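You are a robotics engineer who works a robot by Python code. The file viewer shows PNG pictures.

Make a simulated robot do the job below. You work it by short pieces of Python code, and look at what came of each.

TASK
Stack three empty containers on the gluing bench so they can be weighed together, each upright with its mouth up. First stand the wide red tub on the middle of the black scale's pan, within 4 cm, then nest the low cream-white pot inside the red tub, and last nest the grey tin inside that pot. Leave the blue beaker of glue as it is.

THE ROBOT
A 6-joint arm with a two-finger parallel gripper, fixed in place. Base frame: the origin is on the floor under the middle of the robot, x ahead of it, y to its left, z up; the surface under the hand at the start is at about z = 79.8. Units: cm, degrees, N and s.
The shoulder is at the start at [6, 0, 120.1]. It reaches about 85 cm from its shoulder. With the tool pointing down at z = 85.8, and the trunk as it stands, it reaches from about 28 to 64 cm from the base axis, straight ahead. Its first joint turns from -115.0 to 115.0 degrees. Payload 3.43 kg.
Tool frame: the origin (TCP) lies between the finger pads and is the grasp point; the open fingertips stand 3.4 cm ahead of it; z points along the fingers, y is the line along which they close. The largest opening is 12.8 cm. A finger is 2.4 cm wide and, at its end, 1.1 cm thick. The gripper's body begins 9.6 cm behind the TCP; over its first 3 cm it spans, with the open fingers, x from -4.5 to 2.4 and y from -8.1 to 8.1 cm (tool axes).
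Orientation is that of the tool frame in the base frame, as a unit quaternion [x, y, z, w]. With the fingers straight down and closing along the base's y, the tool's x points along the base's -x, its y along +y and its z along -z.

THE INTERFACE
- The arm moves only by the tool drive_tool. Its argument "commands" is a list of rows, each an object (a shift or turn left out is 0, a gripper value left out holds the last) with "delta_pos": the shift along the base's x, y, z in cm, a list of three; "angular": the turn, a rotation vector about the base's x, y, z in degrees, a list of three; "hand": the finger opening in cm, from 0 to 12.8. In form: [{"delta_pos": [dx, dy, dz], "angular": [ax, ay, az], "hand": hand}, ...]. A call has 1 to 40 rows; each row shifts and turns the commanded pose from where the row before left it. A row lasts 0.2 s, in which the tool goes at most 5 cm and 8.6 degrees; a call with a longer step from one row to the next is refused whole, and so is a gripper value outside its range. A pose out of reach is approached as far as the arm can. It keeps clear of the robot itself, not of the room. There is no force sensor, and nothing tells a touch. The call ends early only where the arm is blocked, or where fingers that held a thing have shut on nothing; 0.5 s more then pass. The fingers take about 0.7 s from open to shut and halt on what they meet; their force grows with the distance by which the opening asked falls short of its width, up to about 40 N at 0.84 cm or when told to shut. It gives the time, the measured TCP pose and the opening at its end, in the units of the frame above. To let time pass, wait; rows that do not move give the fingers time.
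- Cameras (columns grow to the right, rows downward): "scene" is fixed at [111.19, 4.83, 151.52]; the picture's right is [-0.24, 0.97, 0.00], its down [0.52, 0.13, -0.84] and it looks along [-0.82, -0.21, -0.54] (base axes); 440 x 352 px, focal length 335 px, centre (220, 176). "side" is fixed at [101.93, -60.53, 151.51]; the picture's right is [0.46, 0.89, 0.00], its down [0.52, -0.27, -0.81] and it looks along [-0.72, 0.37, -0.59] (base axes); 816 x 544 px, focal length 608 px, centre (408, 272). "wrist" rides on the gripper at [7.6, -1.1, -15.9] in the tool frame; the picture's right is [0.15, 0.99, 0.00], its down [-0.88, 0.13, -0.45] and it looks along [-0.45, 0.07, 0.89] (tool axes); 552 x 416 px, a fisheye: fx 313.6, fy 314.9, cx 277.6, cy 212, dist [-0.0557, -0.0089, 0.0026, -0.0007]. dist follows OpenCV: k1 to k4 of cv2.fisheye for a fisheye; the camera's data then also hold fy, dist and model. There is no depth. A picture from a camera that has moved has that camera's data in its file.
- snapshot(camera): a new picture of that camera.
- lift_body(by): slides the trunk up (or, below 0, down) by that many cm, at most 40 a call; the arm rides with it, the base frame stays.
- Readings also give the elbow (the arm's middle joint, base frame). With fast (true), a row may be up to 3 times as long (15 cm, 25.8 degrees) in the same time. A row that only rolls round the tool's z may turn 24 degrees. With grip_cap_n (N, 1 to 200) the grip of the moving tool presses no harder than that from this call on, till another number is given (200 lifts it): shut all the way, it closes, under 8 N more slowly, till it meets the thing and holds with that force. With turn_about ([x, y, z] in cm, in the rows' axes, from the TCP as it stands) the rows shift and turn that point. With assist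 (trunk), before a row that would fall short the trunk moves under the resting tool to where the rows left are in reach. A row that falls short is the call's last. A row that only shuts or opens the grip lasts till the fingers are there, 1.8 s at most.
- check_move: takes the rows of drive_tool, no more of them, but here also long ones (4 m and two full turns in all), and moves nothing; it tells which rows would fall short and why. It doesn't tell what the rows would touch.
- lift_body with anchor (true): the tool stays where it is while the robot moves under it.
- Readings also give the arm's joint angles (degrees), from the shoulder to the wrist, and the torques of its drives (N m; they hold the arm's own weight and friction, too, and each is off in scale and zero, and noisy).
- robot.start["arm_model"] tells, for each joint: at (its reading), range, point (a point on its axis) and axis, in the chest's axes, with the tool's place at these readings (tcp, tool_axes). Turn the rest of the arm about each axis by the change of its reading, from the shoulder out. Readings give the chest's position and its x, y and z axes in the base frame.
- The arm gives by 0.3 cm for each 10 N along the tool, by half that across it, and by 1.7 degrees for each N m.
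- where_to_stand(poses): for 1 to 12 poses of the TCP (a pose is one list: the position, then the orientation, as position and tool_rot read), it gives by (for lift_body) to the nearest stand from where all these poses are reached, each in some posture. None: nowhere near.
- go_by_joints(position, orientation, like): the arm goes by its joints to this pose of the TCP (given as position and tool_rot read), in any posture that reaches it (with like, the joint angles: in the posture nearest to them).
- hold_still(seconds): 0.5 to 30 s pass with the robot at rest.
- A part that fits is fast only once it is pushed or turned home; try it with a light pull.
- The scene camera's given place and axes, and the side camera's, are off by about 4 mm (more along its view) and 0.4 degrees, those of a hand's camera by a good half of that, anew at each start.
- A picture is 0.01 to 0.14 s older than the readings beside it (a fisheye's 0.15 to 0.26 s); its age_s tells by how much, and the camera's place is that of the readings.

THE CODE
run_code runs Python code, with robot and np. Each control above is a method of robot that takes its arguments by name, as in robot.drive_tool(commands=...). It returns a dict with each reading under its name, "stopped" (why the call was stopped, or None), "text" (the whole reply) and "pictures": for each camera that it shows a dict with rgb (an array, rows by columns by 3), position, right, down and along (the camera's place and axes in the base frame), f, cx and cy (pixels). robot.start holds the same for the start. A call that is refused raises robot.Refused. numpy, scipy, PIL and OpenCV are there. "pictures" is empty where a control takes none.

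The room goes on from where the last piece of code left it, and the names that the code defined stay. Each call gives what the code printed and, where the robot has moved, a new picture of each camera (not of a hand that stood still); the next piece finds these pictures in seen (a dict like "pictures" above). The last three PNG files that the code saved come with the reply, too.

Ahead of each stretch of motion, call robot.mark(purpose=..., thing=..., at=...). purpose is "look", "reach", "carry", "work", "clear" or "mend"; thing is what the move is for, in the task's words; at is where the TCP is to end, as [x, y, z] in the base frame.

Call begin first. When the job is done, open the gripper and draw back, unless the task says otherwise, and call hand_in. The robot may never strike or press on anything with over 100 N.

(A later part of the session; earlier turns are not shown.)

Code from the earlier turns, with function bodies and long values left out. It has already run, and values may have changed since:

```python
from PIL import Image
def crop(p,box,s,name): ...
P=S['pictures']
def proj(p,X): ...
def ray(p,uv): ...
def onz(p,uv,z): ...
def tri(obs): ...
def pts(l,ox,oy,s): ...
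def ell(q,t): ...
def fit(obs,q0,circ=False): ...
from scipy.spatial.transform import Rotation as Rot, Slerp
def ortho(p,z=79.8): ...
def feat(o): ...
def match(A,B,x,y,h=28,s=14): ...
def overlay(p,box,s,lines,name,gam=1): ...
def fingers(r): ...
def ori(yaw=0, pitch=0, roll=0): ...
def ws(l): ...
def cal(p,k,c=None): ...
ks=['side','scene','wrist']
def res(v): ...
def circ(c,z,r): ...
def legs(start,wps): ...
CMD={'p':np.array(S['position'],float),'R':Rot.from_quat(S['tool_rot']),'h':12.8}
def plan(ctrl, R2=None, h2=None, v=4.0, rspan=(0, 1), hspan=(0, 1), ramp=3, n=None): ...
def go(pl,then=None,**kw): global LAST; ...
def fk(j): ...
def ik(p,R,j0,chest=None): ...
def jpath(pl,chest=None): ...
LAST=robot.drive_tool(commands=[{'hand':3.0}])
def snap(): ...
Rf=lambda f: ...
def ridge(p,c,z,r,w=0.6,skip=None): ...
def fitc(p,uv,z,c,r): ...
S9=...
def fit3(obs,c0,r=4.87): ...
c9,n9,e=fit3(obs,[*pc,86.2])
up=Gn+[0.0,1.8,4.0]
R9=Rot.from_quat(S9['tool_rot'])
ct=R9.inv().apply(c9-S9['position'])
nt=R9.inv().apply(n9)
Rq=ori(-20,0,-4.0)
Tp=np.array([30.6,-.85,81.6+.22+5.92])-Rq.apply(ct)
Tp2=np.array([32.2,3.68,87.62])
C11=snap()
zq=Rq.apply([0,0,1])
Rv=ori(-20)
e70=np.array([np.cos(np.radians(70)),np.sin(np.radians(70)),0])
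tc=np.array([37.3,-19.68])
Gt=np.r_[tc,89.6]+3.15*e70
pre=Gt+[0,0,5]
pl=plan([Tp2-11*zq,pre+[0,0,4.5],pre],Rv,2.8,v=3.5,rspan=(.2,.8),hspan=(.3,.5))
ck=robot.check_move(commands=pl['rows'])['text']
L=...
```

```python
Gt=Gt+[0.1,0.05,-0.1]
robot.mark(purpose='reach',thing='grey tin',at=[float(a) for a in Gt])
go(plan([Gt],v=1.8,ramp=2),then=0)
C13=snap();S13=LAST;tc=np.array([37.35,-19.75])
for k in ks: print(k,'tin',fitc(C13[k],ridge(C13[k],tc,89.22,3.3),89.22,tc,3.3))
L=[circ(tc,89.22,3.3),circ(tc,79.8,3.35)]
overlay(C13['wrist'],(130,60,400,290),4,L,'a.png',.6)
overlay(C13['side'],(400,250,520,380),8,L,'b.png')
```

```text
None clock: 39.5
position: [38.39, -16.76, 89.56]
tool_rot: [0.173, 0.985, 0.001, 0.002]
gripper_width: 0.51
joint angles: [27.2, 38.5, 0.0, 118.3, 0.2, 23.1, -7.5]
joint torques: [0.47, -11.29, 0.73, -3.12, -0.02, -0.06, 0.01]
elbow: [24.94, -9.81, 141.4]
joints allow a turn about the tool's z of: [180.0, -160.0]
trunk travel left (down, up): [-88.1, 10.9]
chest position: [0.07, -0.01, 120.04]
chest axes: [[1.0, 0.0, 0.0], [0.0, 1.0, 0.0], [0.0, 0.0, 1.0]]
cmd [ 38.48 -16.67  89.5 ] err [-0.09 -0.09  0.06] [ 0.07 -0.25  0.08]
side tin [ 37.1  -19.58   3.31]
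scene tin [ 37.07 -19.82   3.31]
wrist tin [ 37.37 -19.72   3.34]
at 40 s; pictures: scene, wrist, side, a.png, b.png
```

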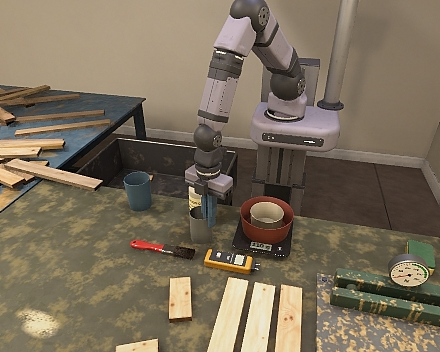

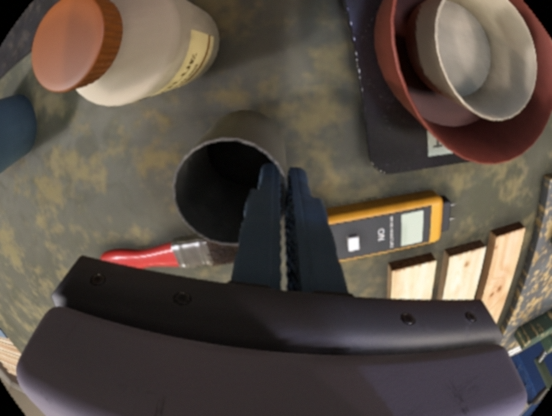

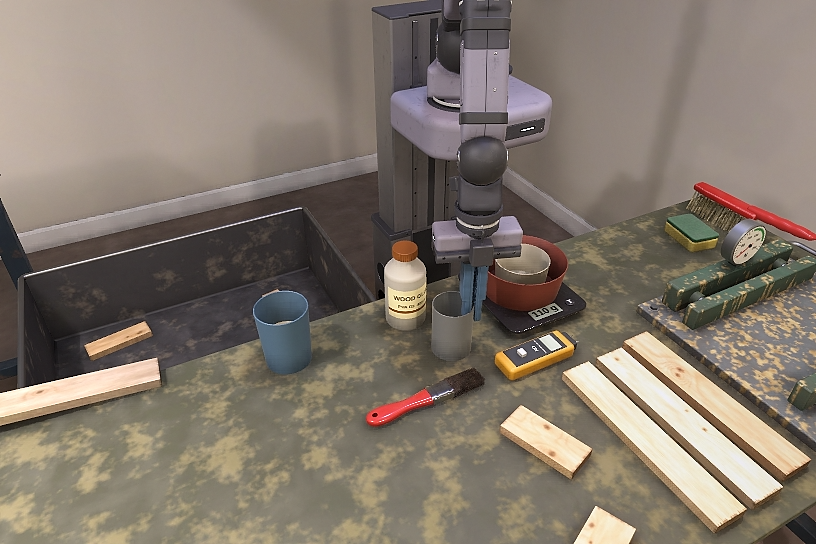

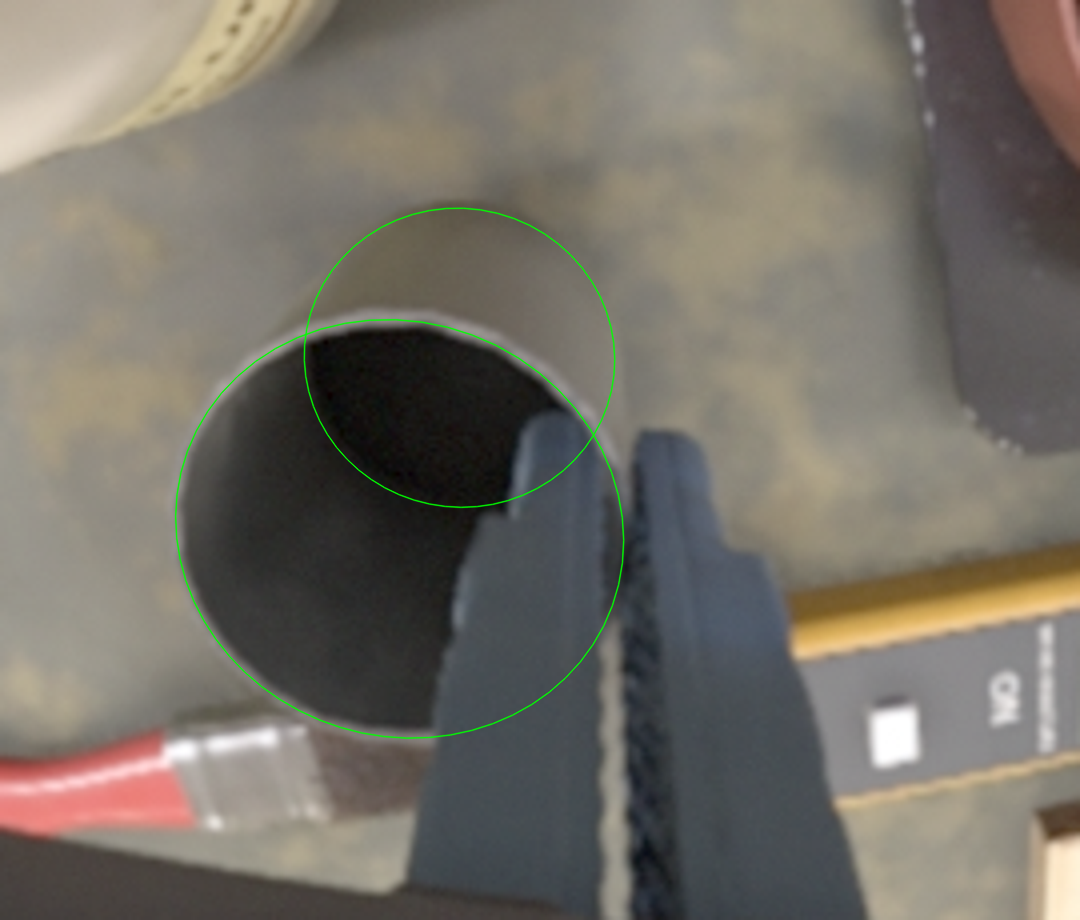

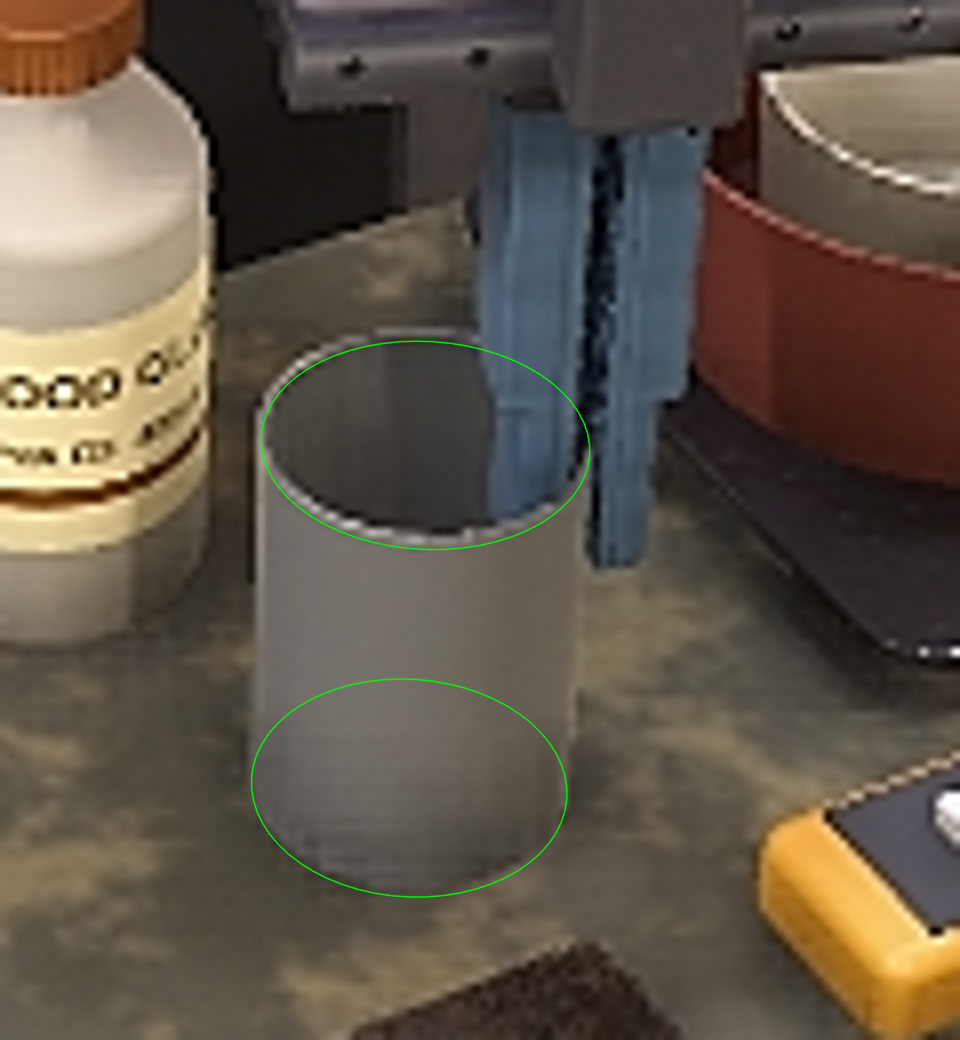

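```python
Tt=np.array([31.7,1.96,92.15])
pl=plan([Gt+[0,0,12.5],Tt+[0,0,10],Tt+[0,0,6.6]],v=3.0)
jpath(pl);ck=robot.check_move(commands=pl['rows']+[{'delta_pos':[0,0,-6.8]}])['text'];print(ck)
if ck.startswith('every'):
    robot.mark(purpose='carry',thing='grey tin',at=[float(a) for a in Tt]);go(pl)
    C14=snap();S14=LAST;c=(30.57,-.92)
    L=[circ(c,98.5,3.3),circ(c,89.08,3.35),circ(c,88.0,4.87)]
    overlay(C14['wrist'],(130,30,400,290),4,L,'a.png',.7)
    overlay(C14['side'],(450,160,600,345),6,L,'b.png')
    overlay(C14['scene'],(220,150,320,265),9,L,'c.png')
```

```text
[ 38.47 -16.66  90.24] [ 27.  37.  -0. 118.  -0.  24.  -7.] 0.0
[ 38.45 -16.59  91.72] [ 27.  35.  -0. 119.   0.  26.  -7.] 0.0
[ 38.35 -16.31  93.91] [ 27.  31.  -0. 120.   0.  29.  -7.] 0.0
[ 38.06 -15.52  96.74] [ 26.  26.  -0. 121.   0.  33.  -6.] 0.0
[ 37.53 -14.06  99.25] [ 24.  20.  -0. 123.   0.  36.  -4.] 0.0
[ 36.73 -11.87 101.04] [ 21.  16.   0. 126.   0.  38.  -1.] 0.0
[ 35.77  -9.23 101.92] [ 17.  12.   0. 130.   0.  39.   3.] 0.0
[ 34.76  -6.46 102.07] [ 13.   9.   0. 133.   0.  38.   7.] 0.0
[ 33.75  -3.68 101.94] [  8.   7.   0. 136.   0.  37.  12.] 0.0
[ 32.75  -0.94 101.46] [  2.   6.   0. 139.   0.  35.  18.] 0.0
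[ 32.06   0.97 100.6 ] [ -2.   6.  -0. 141.   0.  33.  22.] 0.0
[31.74  1.84 99.47] [ -4.   8.   0. 142.   0.  30.  24.] 0.0
[31.7   1.96 98.75] [ -4.   9.  -0. 142.   0.  29.  24.] 0.0
every row is in reach
None clock: 42.6
position: [31.58, 1.89, 99.05]
tool_rot: [0.173, 0.985, 0.001, 0.002]
gripper_width: 0.48
joint angles: [-4.4, 8.8, 0.0, 142.5, 0.0, 28.5, 24.3]
joint torques: [0.23, -5.99, 0.61, -3.36, 0.05, -0.09, 0.03]
elbow: [13.98, 0.64, 148.8]
joints allow a turn about the tool's z of: [150.0, -190.0]
trunk travel left (down, up): [-88.1, 10.9]
chest position: [0.06, -0.01, 120.04]
chest axes: [[1.0, 0.0, 0.0001], [0.0, 1.0, 0.0], [-0.0001, 0.0, 1.0]]
cmd [31.7   1.96 98.75] err [-0.12 -0.07  0.3 ] [ 0.07 -0.25  0.08]
at 43 s; pictures: scene, wrist, side, a.png, b.png, c.png
```

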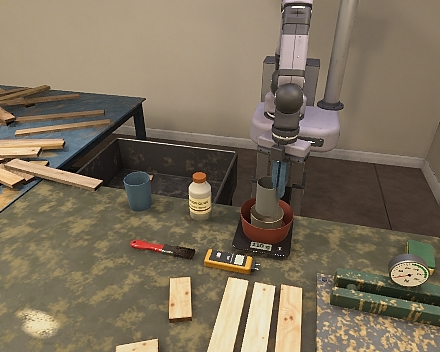

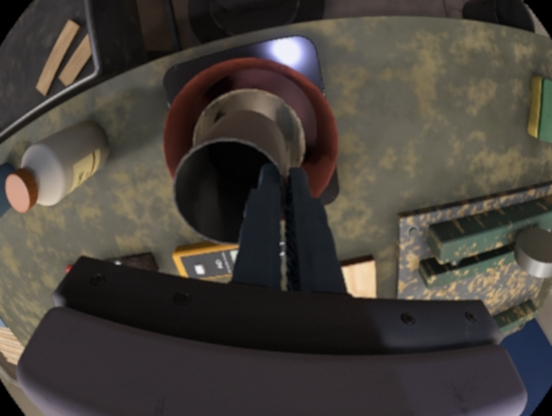

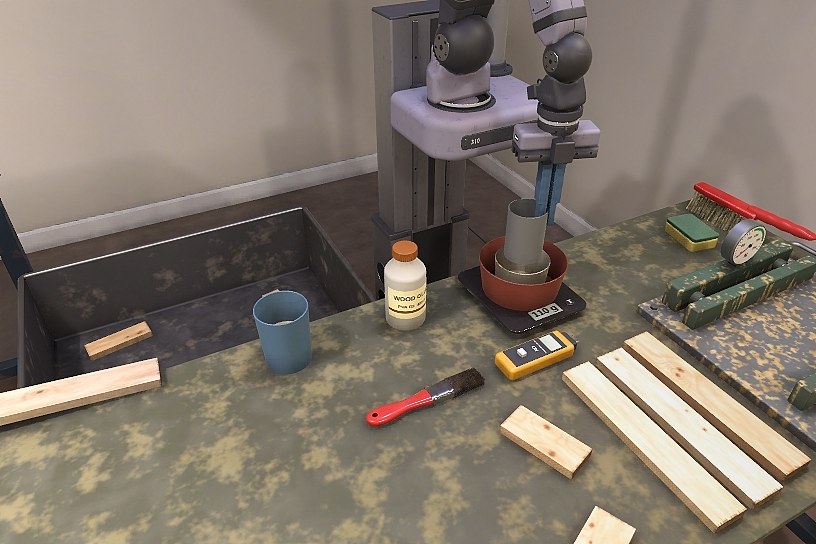

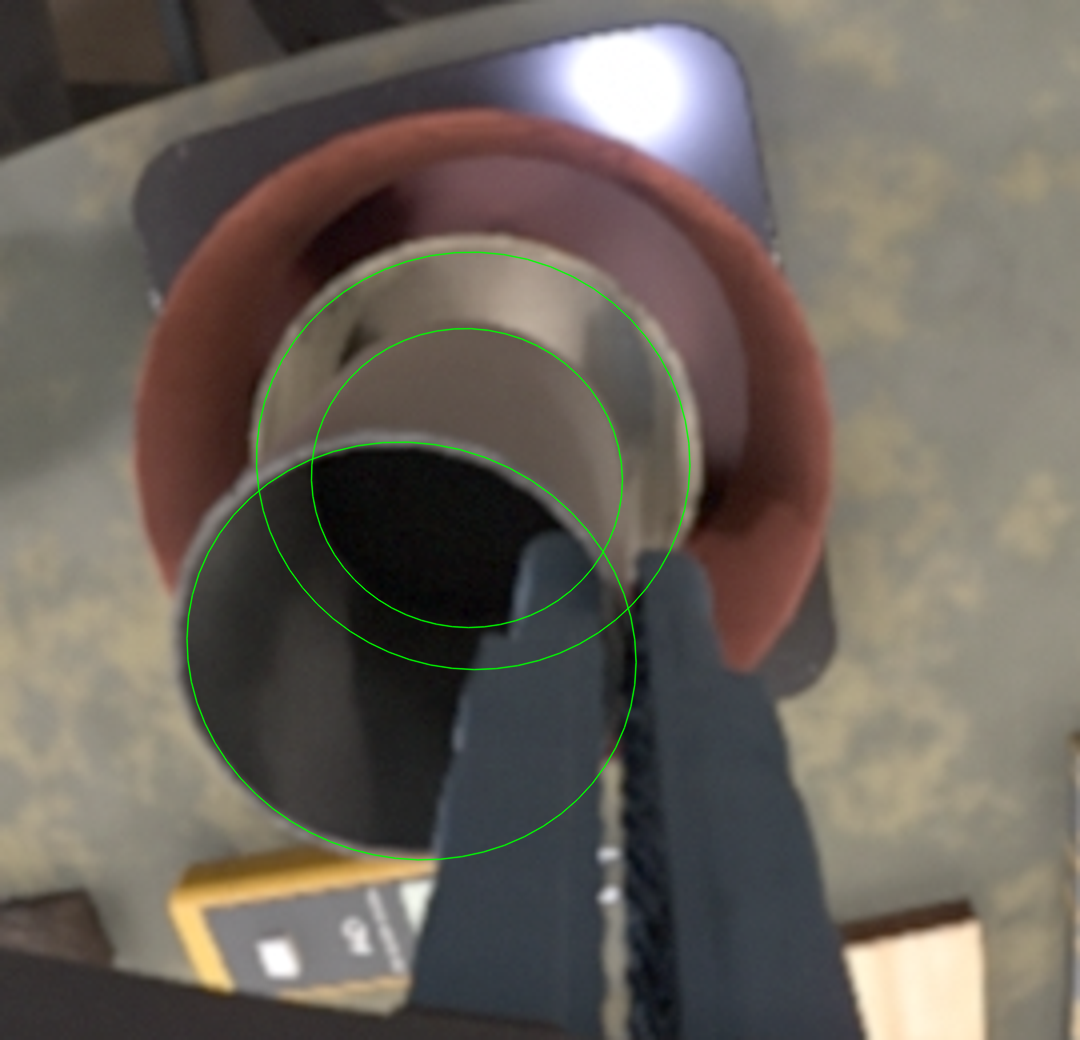

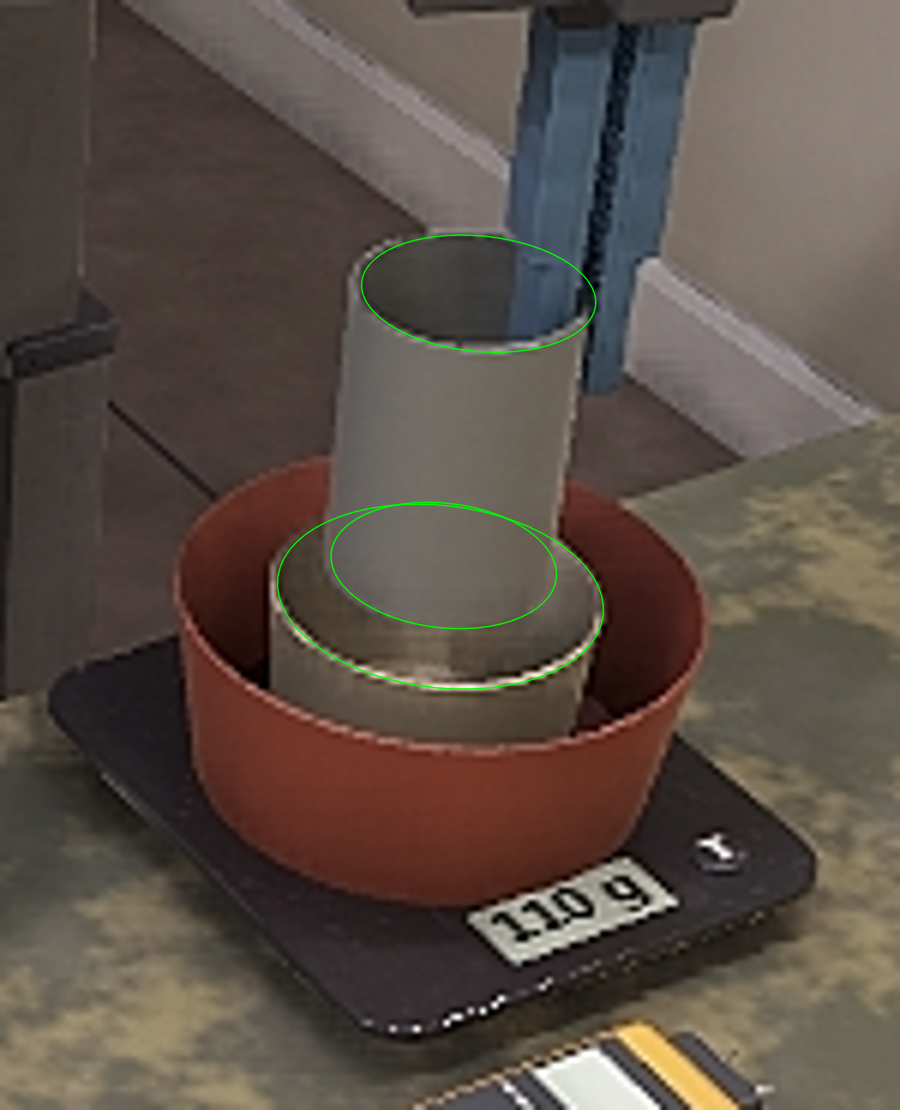

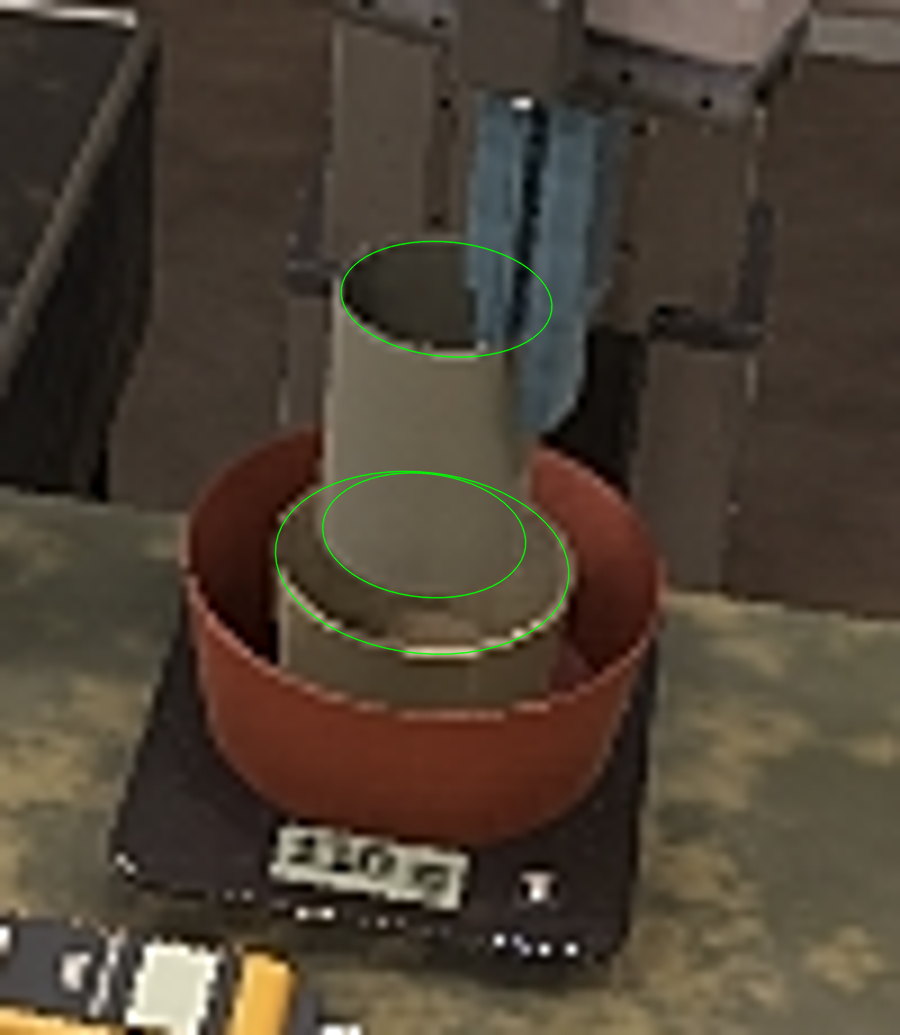

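```python
Tt=np.array([31.62,1.98,92.15])
robot.mark(purpose='carry',thing='grey tin',at=[float(a) for a in Tt])
go(plan([Tt],v=1.4,ramp=3))
C15=snap()
L=[circ(c,91.9,3.3),circ(c,88.0,4.87)]
overlay(C15['side'],(450,190,600,345),7,L,'b.png')
```

```text
None clock: 44.6
position: [31.7, 2.02, 92.2]
tool_rot: [0.174, 0.985, 0.001, 0.002]
gripper_width: 0.48
joint angles: [-4.5, 23.5, 0.0, 142.8, 0.0, 13.4, 24.5]
joint torques: [0.29, -8.77, 0.65, -1.91, -0.02, 0.03, 0.03]
elbow: [20.83, 1.11, 146.1]
joints allow a turn about the tool's z of: [150.0, -200.0]
trunk travel left (down, up): [-88.1, 10.9]
chest position: [0.08, -0.01, 120.04]
chest axes: [[1.0, 0.0, -0.0001], [0.0, 1.0, 0.0], [0.0001, 0.0, 1.0]]
cmd [31.62  1.98 92.15] err [0.08 0.04 0.05] [ 0.07 -0.25 -0.04]
at 45 s; pictures: scene, wrist, side, b.png
```

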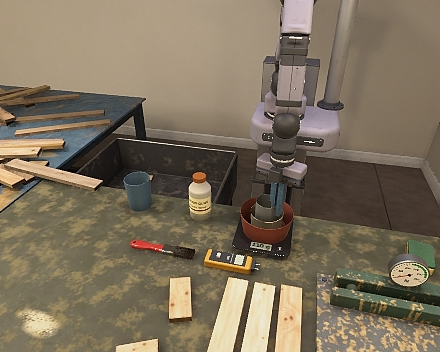

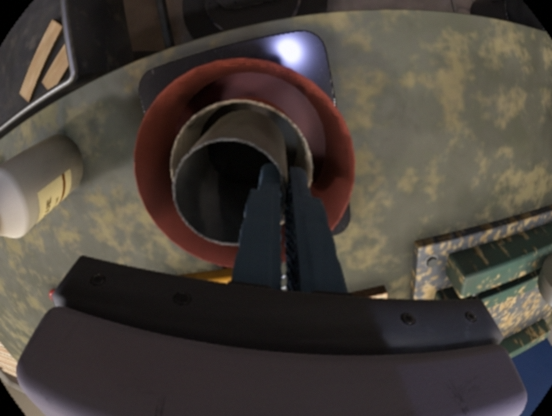

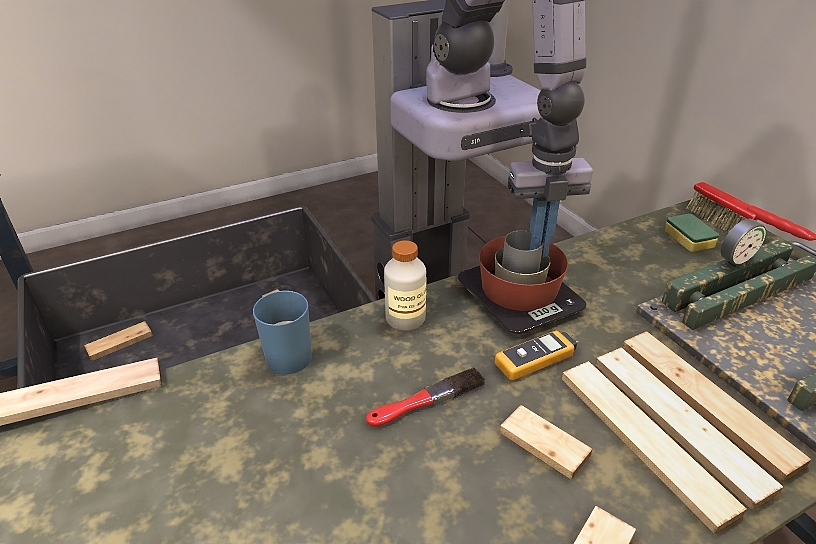

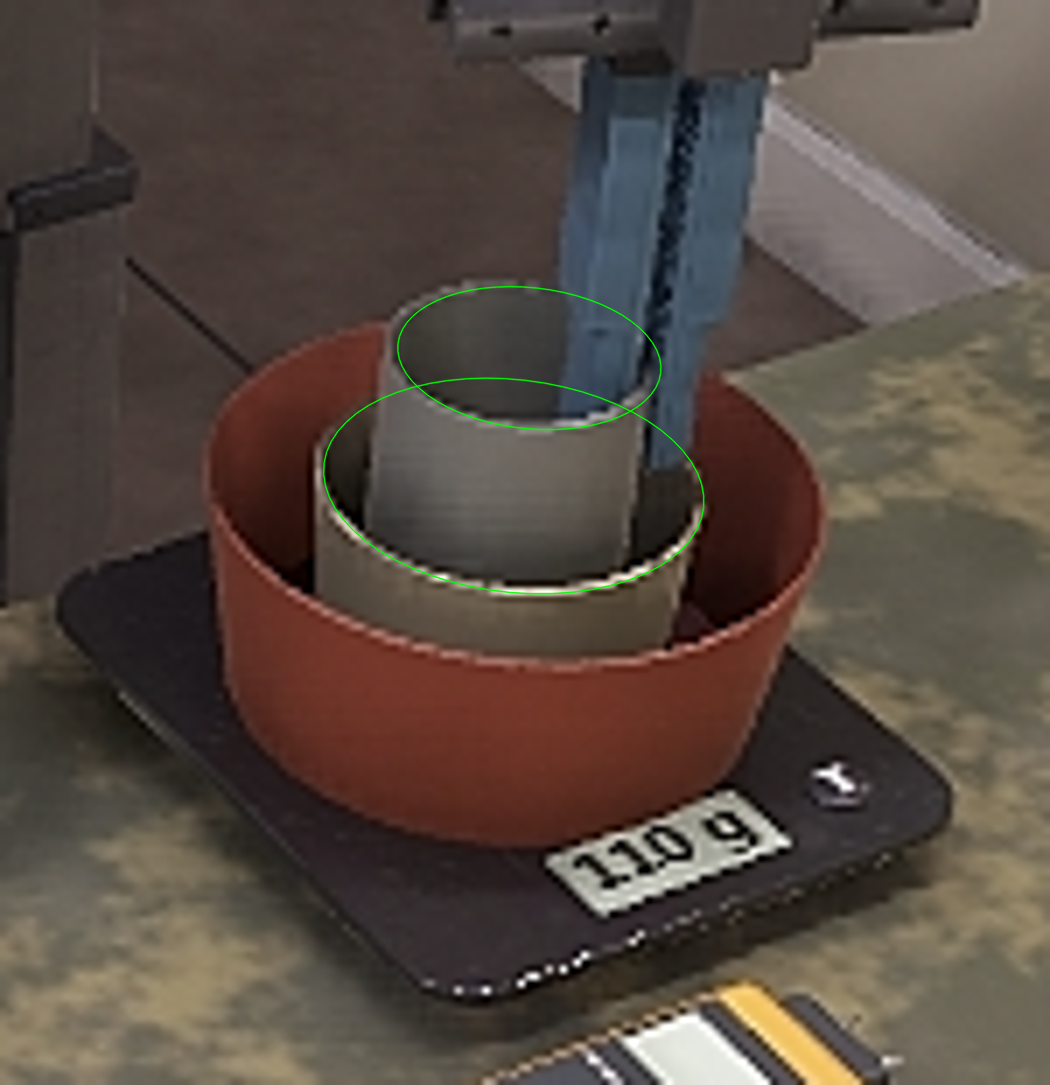

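```python
Tt=Tt+[0,0,-0.3]
robot.mark(purpose='carry',thing='grey tin',at=[float(a) for a in Tt])
go(plan([Tt],v=0.3,ramp=1))
```

```text
None clock: 45.1
position: [31.72, 2.03, 92.15]
tool_rot: [0.174, 0.985, -0.001, 0.001]
gripper_width: 0.48
joint angles: [-4.6, 23.8, 0.0, 142.6, -0.4, 13.5, 24.9]
joint torques: [-0.05, -6.75, 0.71, -1.89, -0.05, -0.09, 0.05]
elbow: [21.41, 1.21, 146.11]
joints allow a turn about the tool's z of: [150.0, -200.0]
trunk travel left (down, up): [-88.1, 10.9]
chest position: [0.05, 0.0, 120.05]
chest axes: [[1.0, 0.0, 0.0002], [0.0, 1.0, -0.0001], [-0.0002, 0.0001, 1.0]]
cmd [31.62  1.98 91.85] err [0.1  0.05 0.3 ] [-0.13 -0.09 -0.04]
at 45 s; pictures: scene, wrist, side
```

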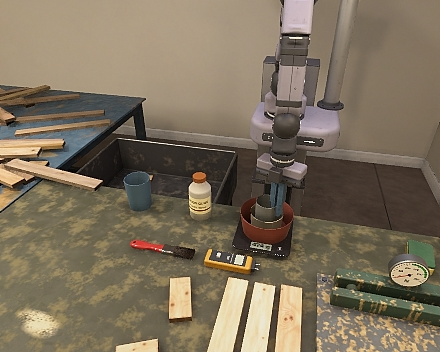

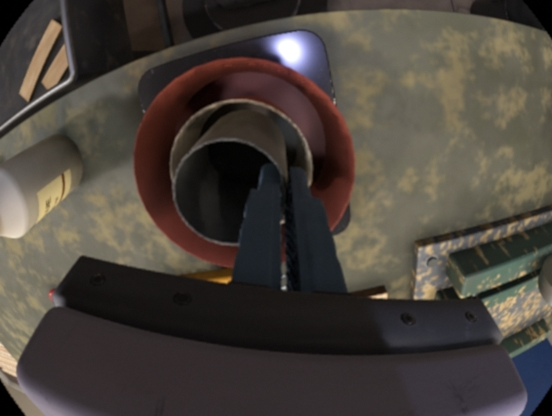

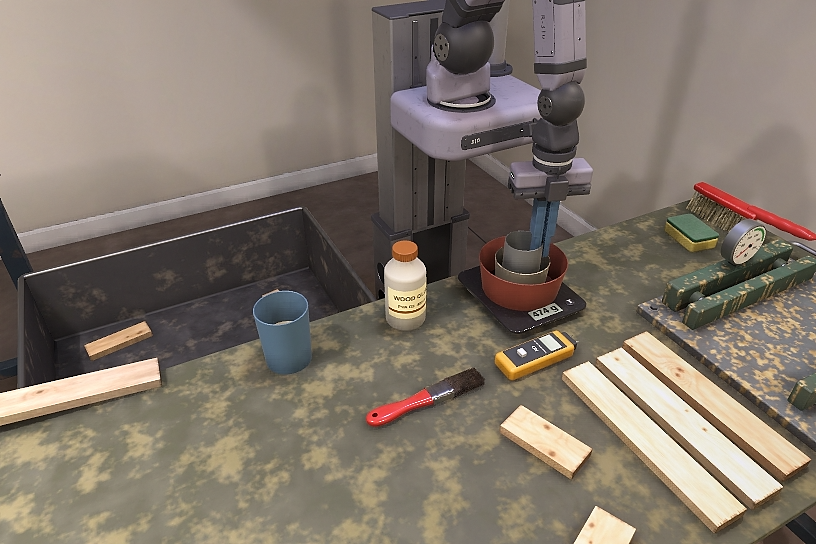

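```python
end=np.array([34.0,3.0,108.0]);CMD['h']=2.4
pl=plan([Tt+[0,0,13],end],None,12.8,v=3.0,ramp=2,hspan=(.45,1))
print(pl['path'],[round(r.get('hand',-1),1) for r in pl['rows']]);ck=robot.check_move(commands=pl['rows'])['text'];print(ck)
if ck.startswith('every'):
    robot.mark(purpose='clear',thing='grey tin',at=[float(a) for a in end])
    pl['rows']=[{'hand':2.4}]+pl['rows'];go(pl)
    C16=snap()
    for k in ks:
        print(k,[(n,fitc(C16[k],ridge(C16[k],c,z,r,.5),z,c,r)) for n,z,r in(('tub',88.1,7.88),('pot',88.0,4.87),('tin',91.85,3.3))])
    crop(C16['side'],(450,190,600,345),7,'a.png');crop(C16['wrist'],(120,10,380,240),4,'b.png')
    d=np.abs(C16['side']['rgb'].astype(int)-P['side']['rgb']).astype(np.uint8);Image.fromarray(np.clip(d*3.,0,255).astype(np.uint8)).save('c.png')
```

```text
[[ 31.62   1.98  92.77]
 [ 31.65   1.99  94.61]
 [ 31.75   2.04  97.37]
 [ 31.95   2.12 100.12]
 [ 32.29   2.27 102.86]
 [ 32.88   2.52 105.54]
 [ 33.53   2.8  107.24]
 [ 34.     3.   108.  ]] [-1, -1, -1, 3.3, 6.5, 9.6, 11.7, 12.8]
every row is in reach
None clock: 47.6
position: [34.06, 3.0, 108.17]
tool_rot: [0.173, 0.985, 0.0, -0.002]
gripper_width: 12.76
joint angles: [-6.1, -1.6, 0.0, 131.2, -0.1, 50.5, 26.2]
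joint torques: [0.77, -5.28, 0.63, -4.76, 0.11, 0.02, -0.03]
elbow: [8.45, 0.7, 150.08]
joints allow a turn about the tool's z of: [140.0, -190.0]
trunk travel left (down, up): [-88.1, 10.9]
chest position: [0.07, -0.02, 120.04]
chest axes: [[1.0, 0.0, 0.0], [0.0, 1.0, 0.0001], [0.0, -0.0001, 1.0]]
cmd [ 34.   3. 108.] err [0.06 0.   0.17] [0.04 0.23 0.08]
side [('tub', array([30.59, -0.88,  7.94])), ('pot', array([30.46, -1.  ,  4.87])), ('tin', array([30.46, -1.12,  3.31]))]
scene [('tub', array([30.68, -0.92,  7.9 ])), ('pot', array([30.41, -0.86,  4.97])), ('tin', array([30.49, -1.08,  3.3 ]))]
wrist [('tub', array([30.62, -0.85,  7.91])), ('pot', array([30.38, -0.8 ,  4.91])), ('tin', array([30.39, -0.98,  3.33]))]
at 48 s; pictures: scene, wrist, side, a.png, b.png, c.png
```

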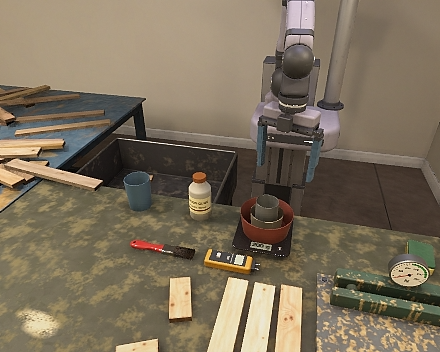

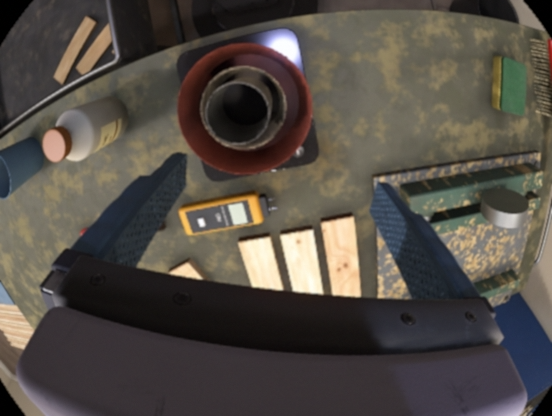

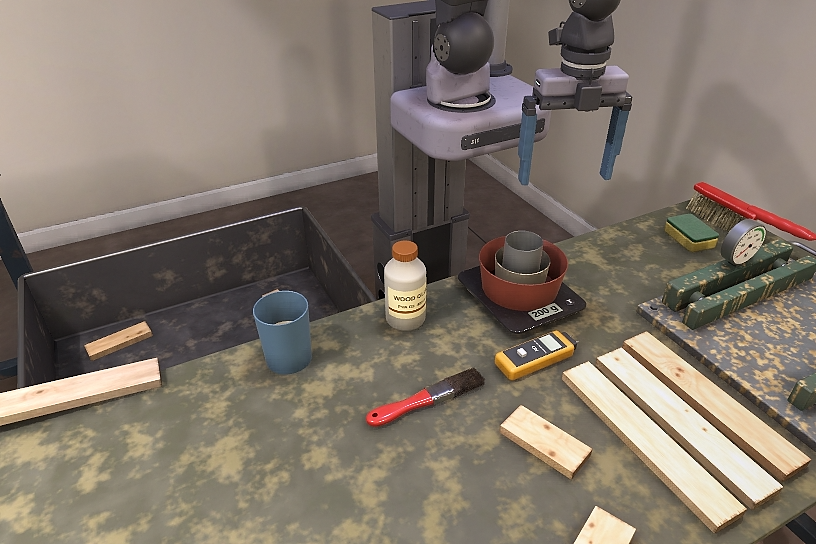

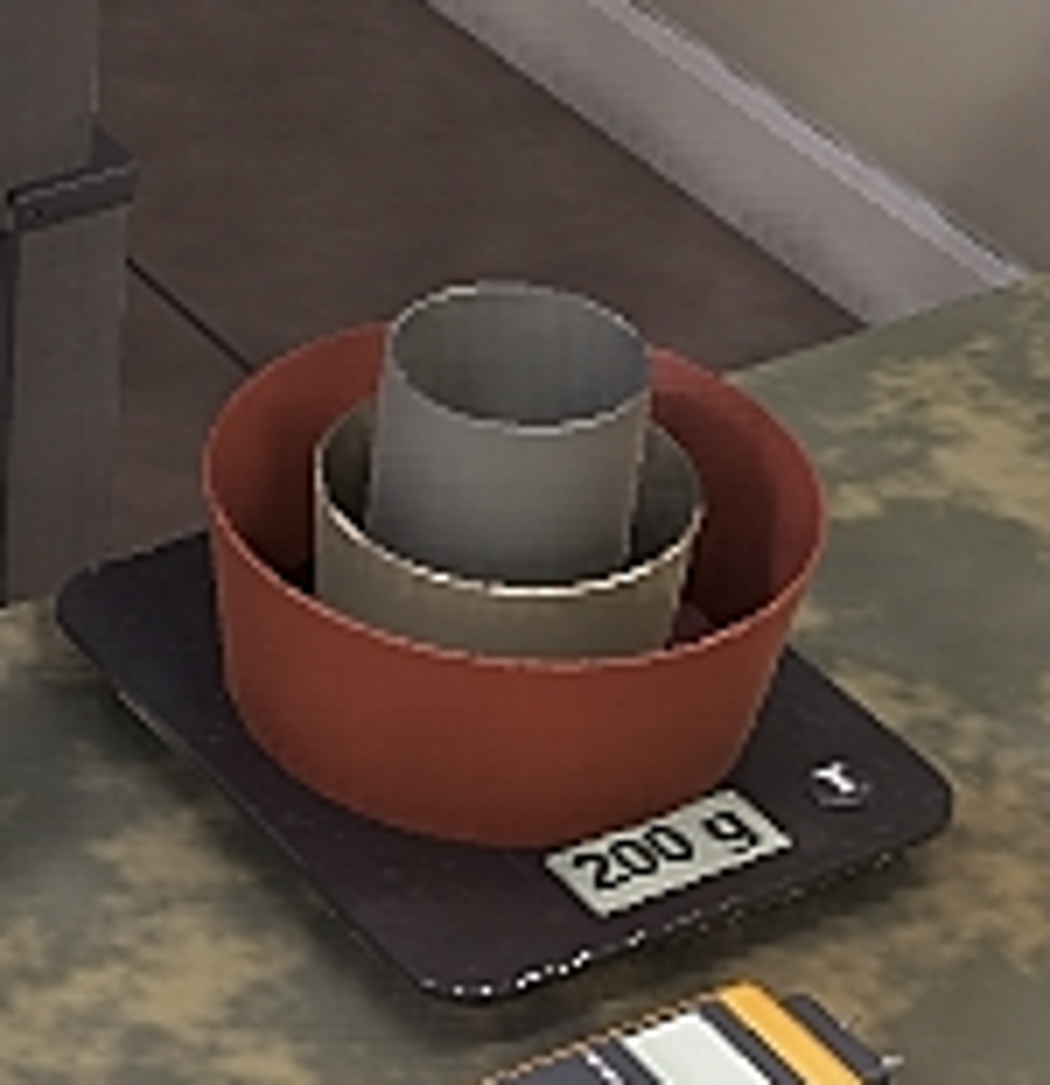

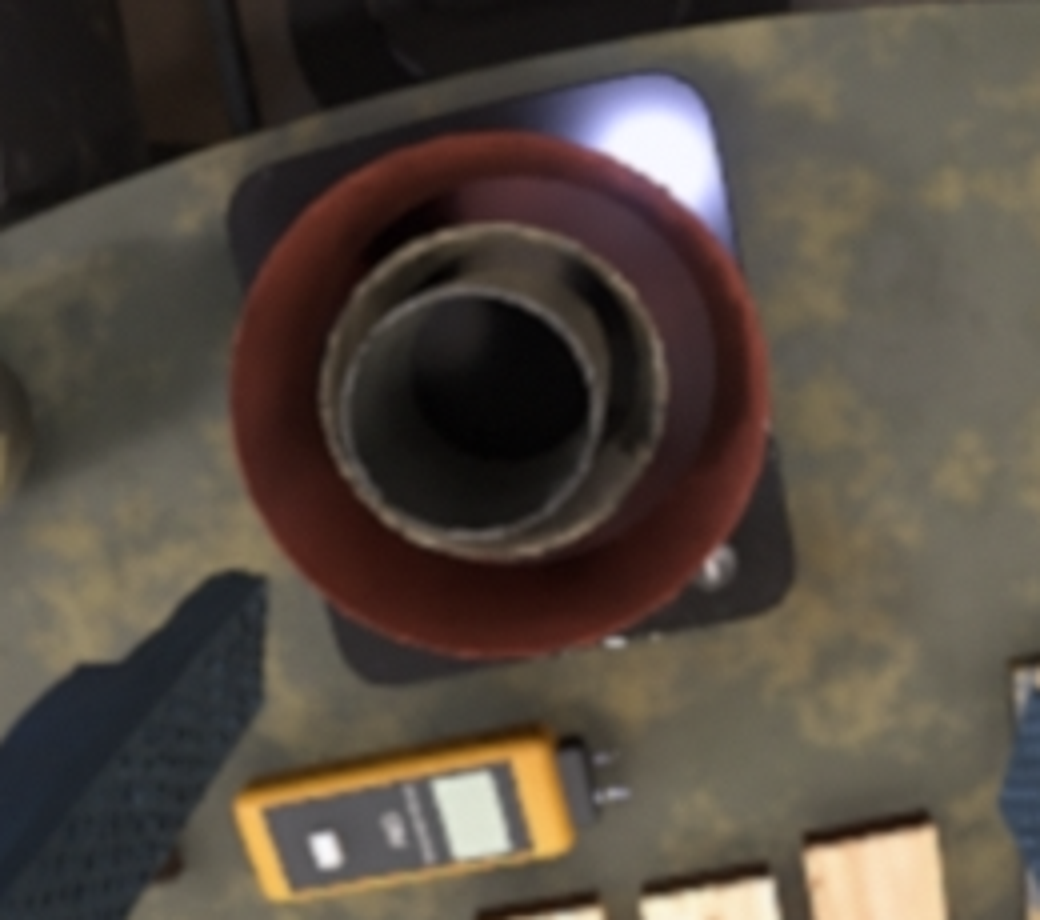

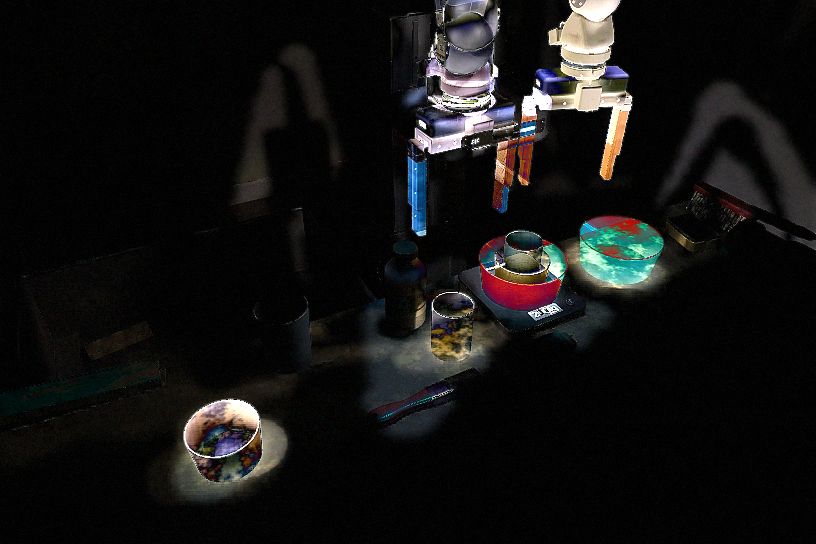

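Request:
hand_in()

```text
Handed in.
```

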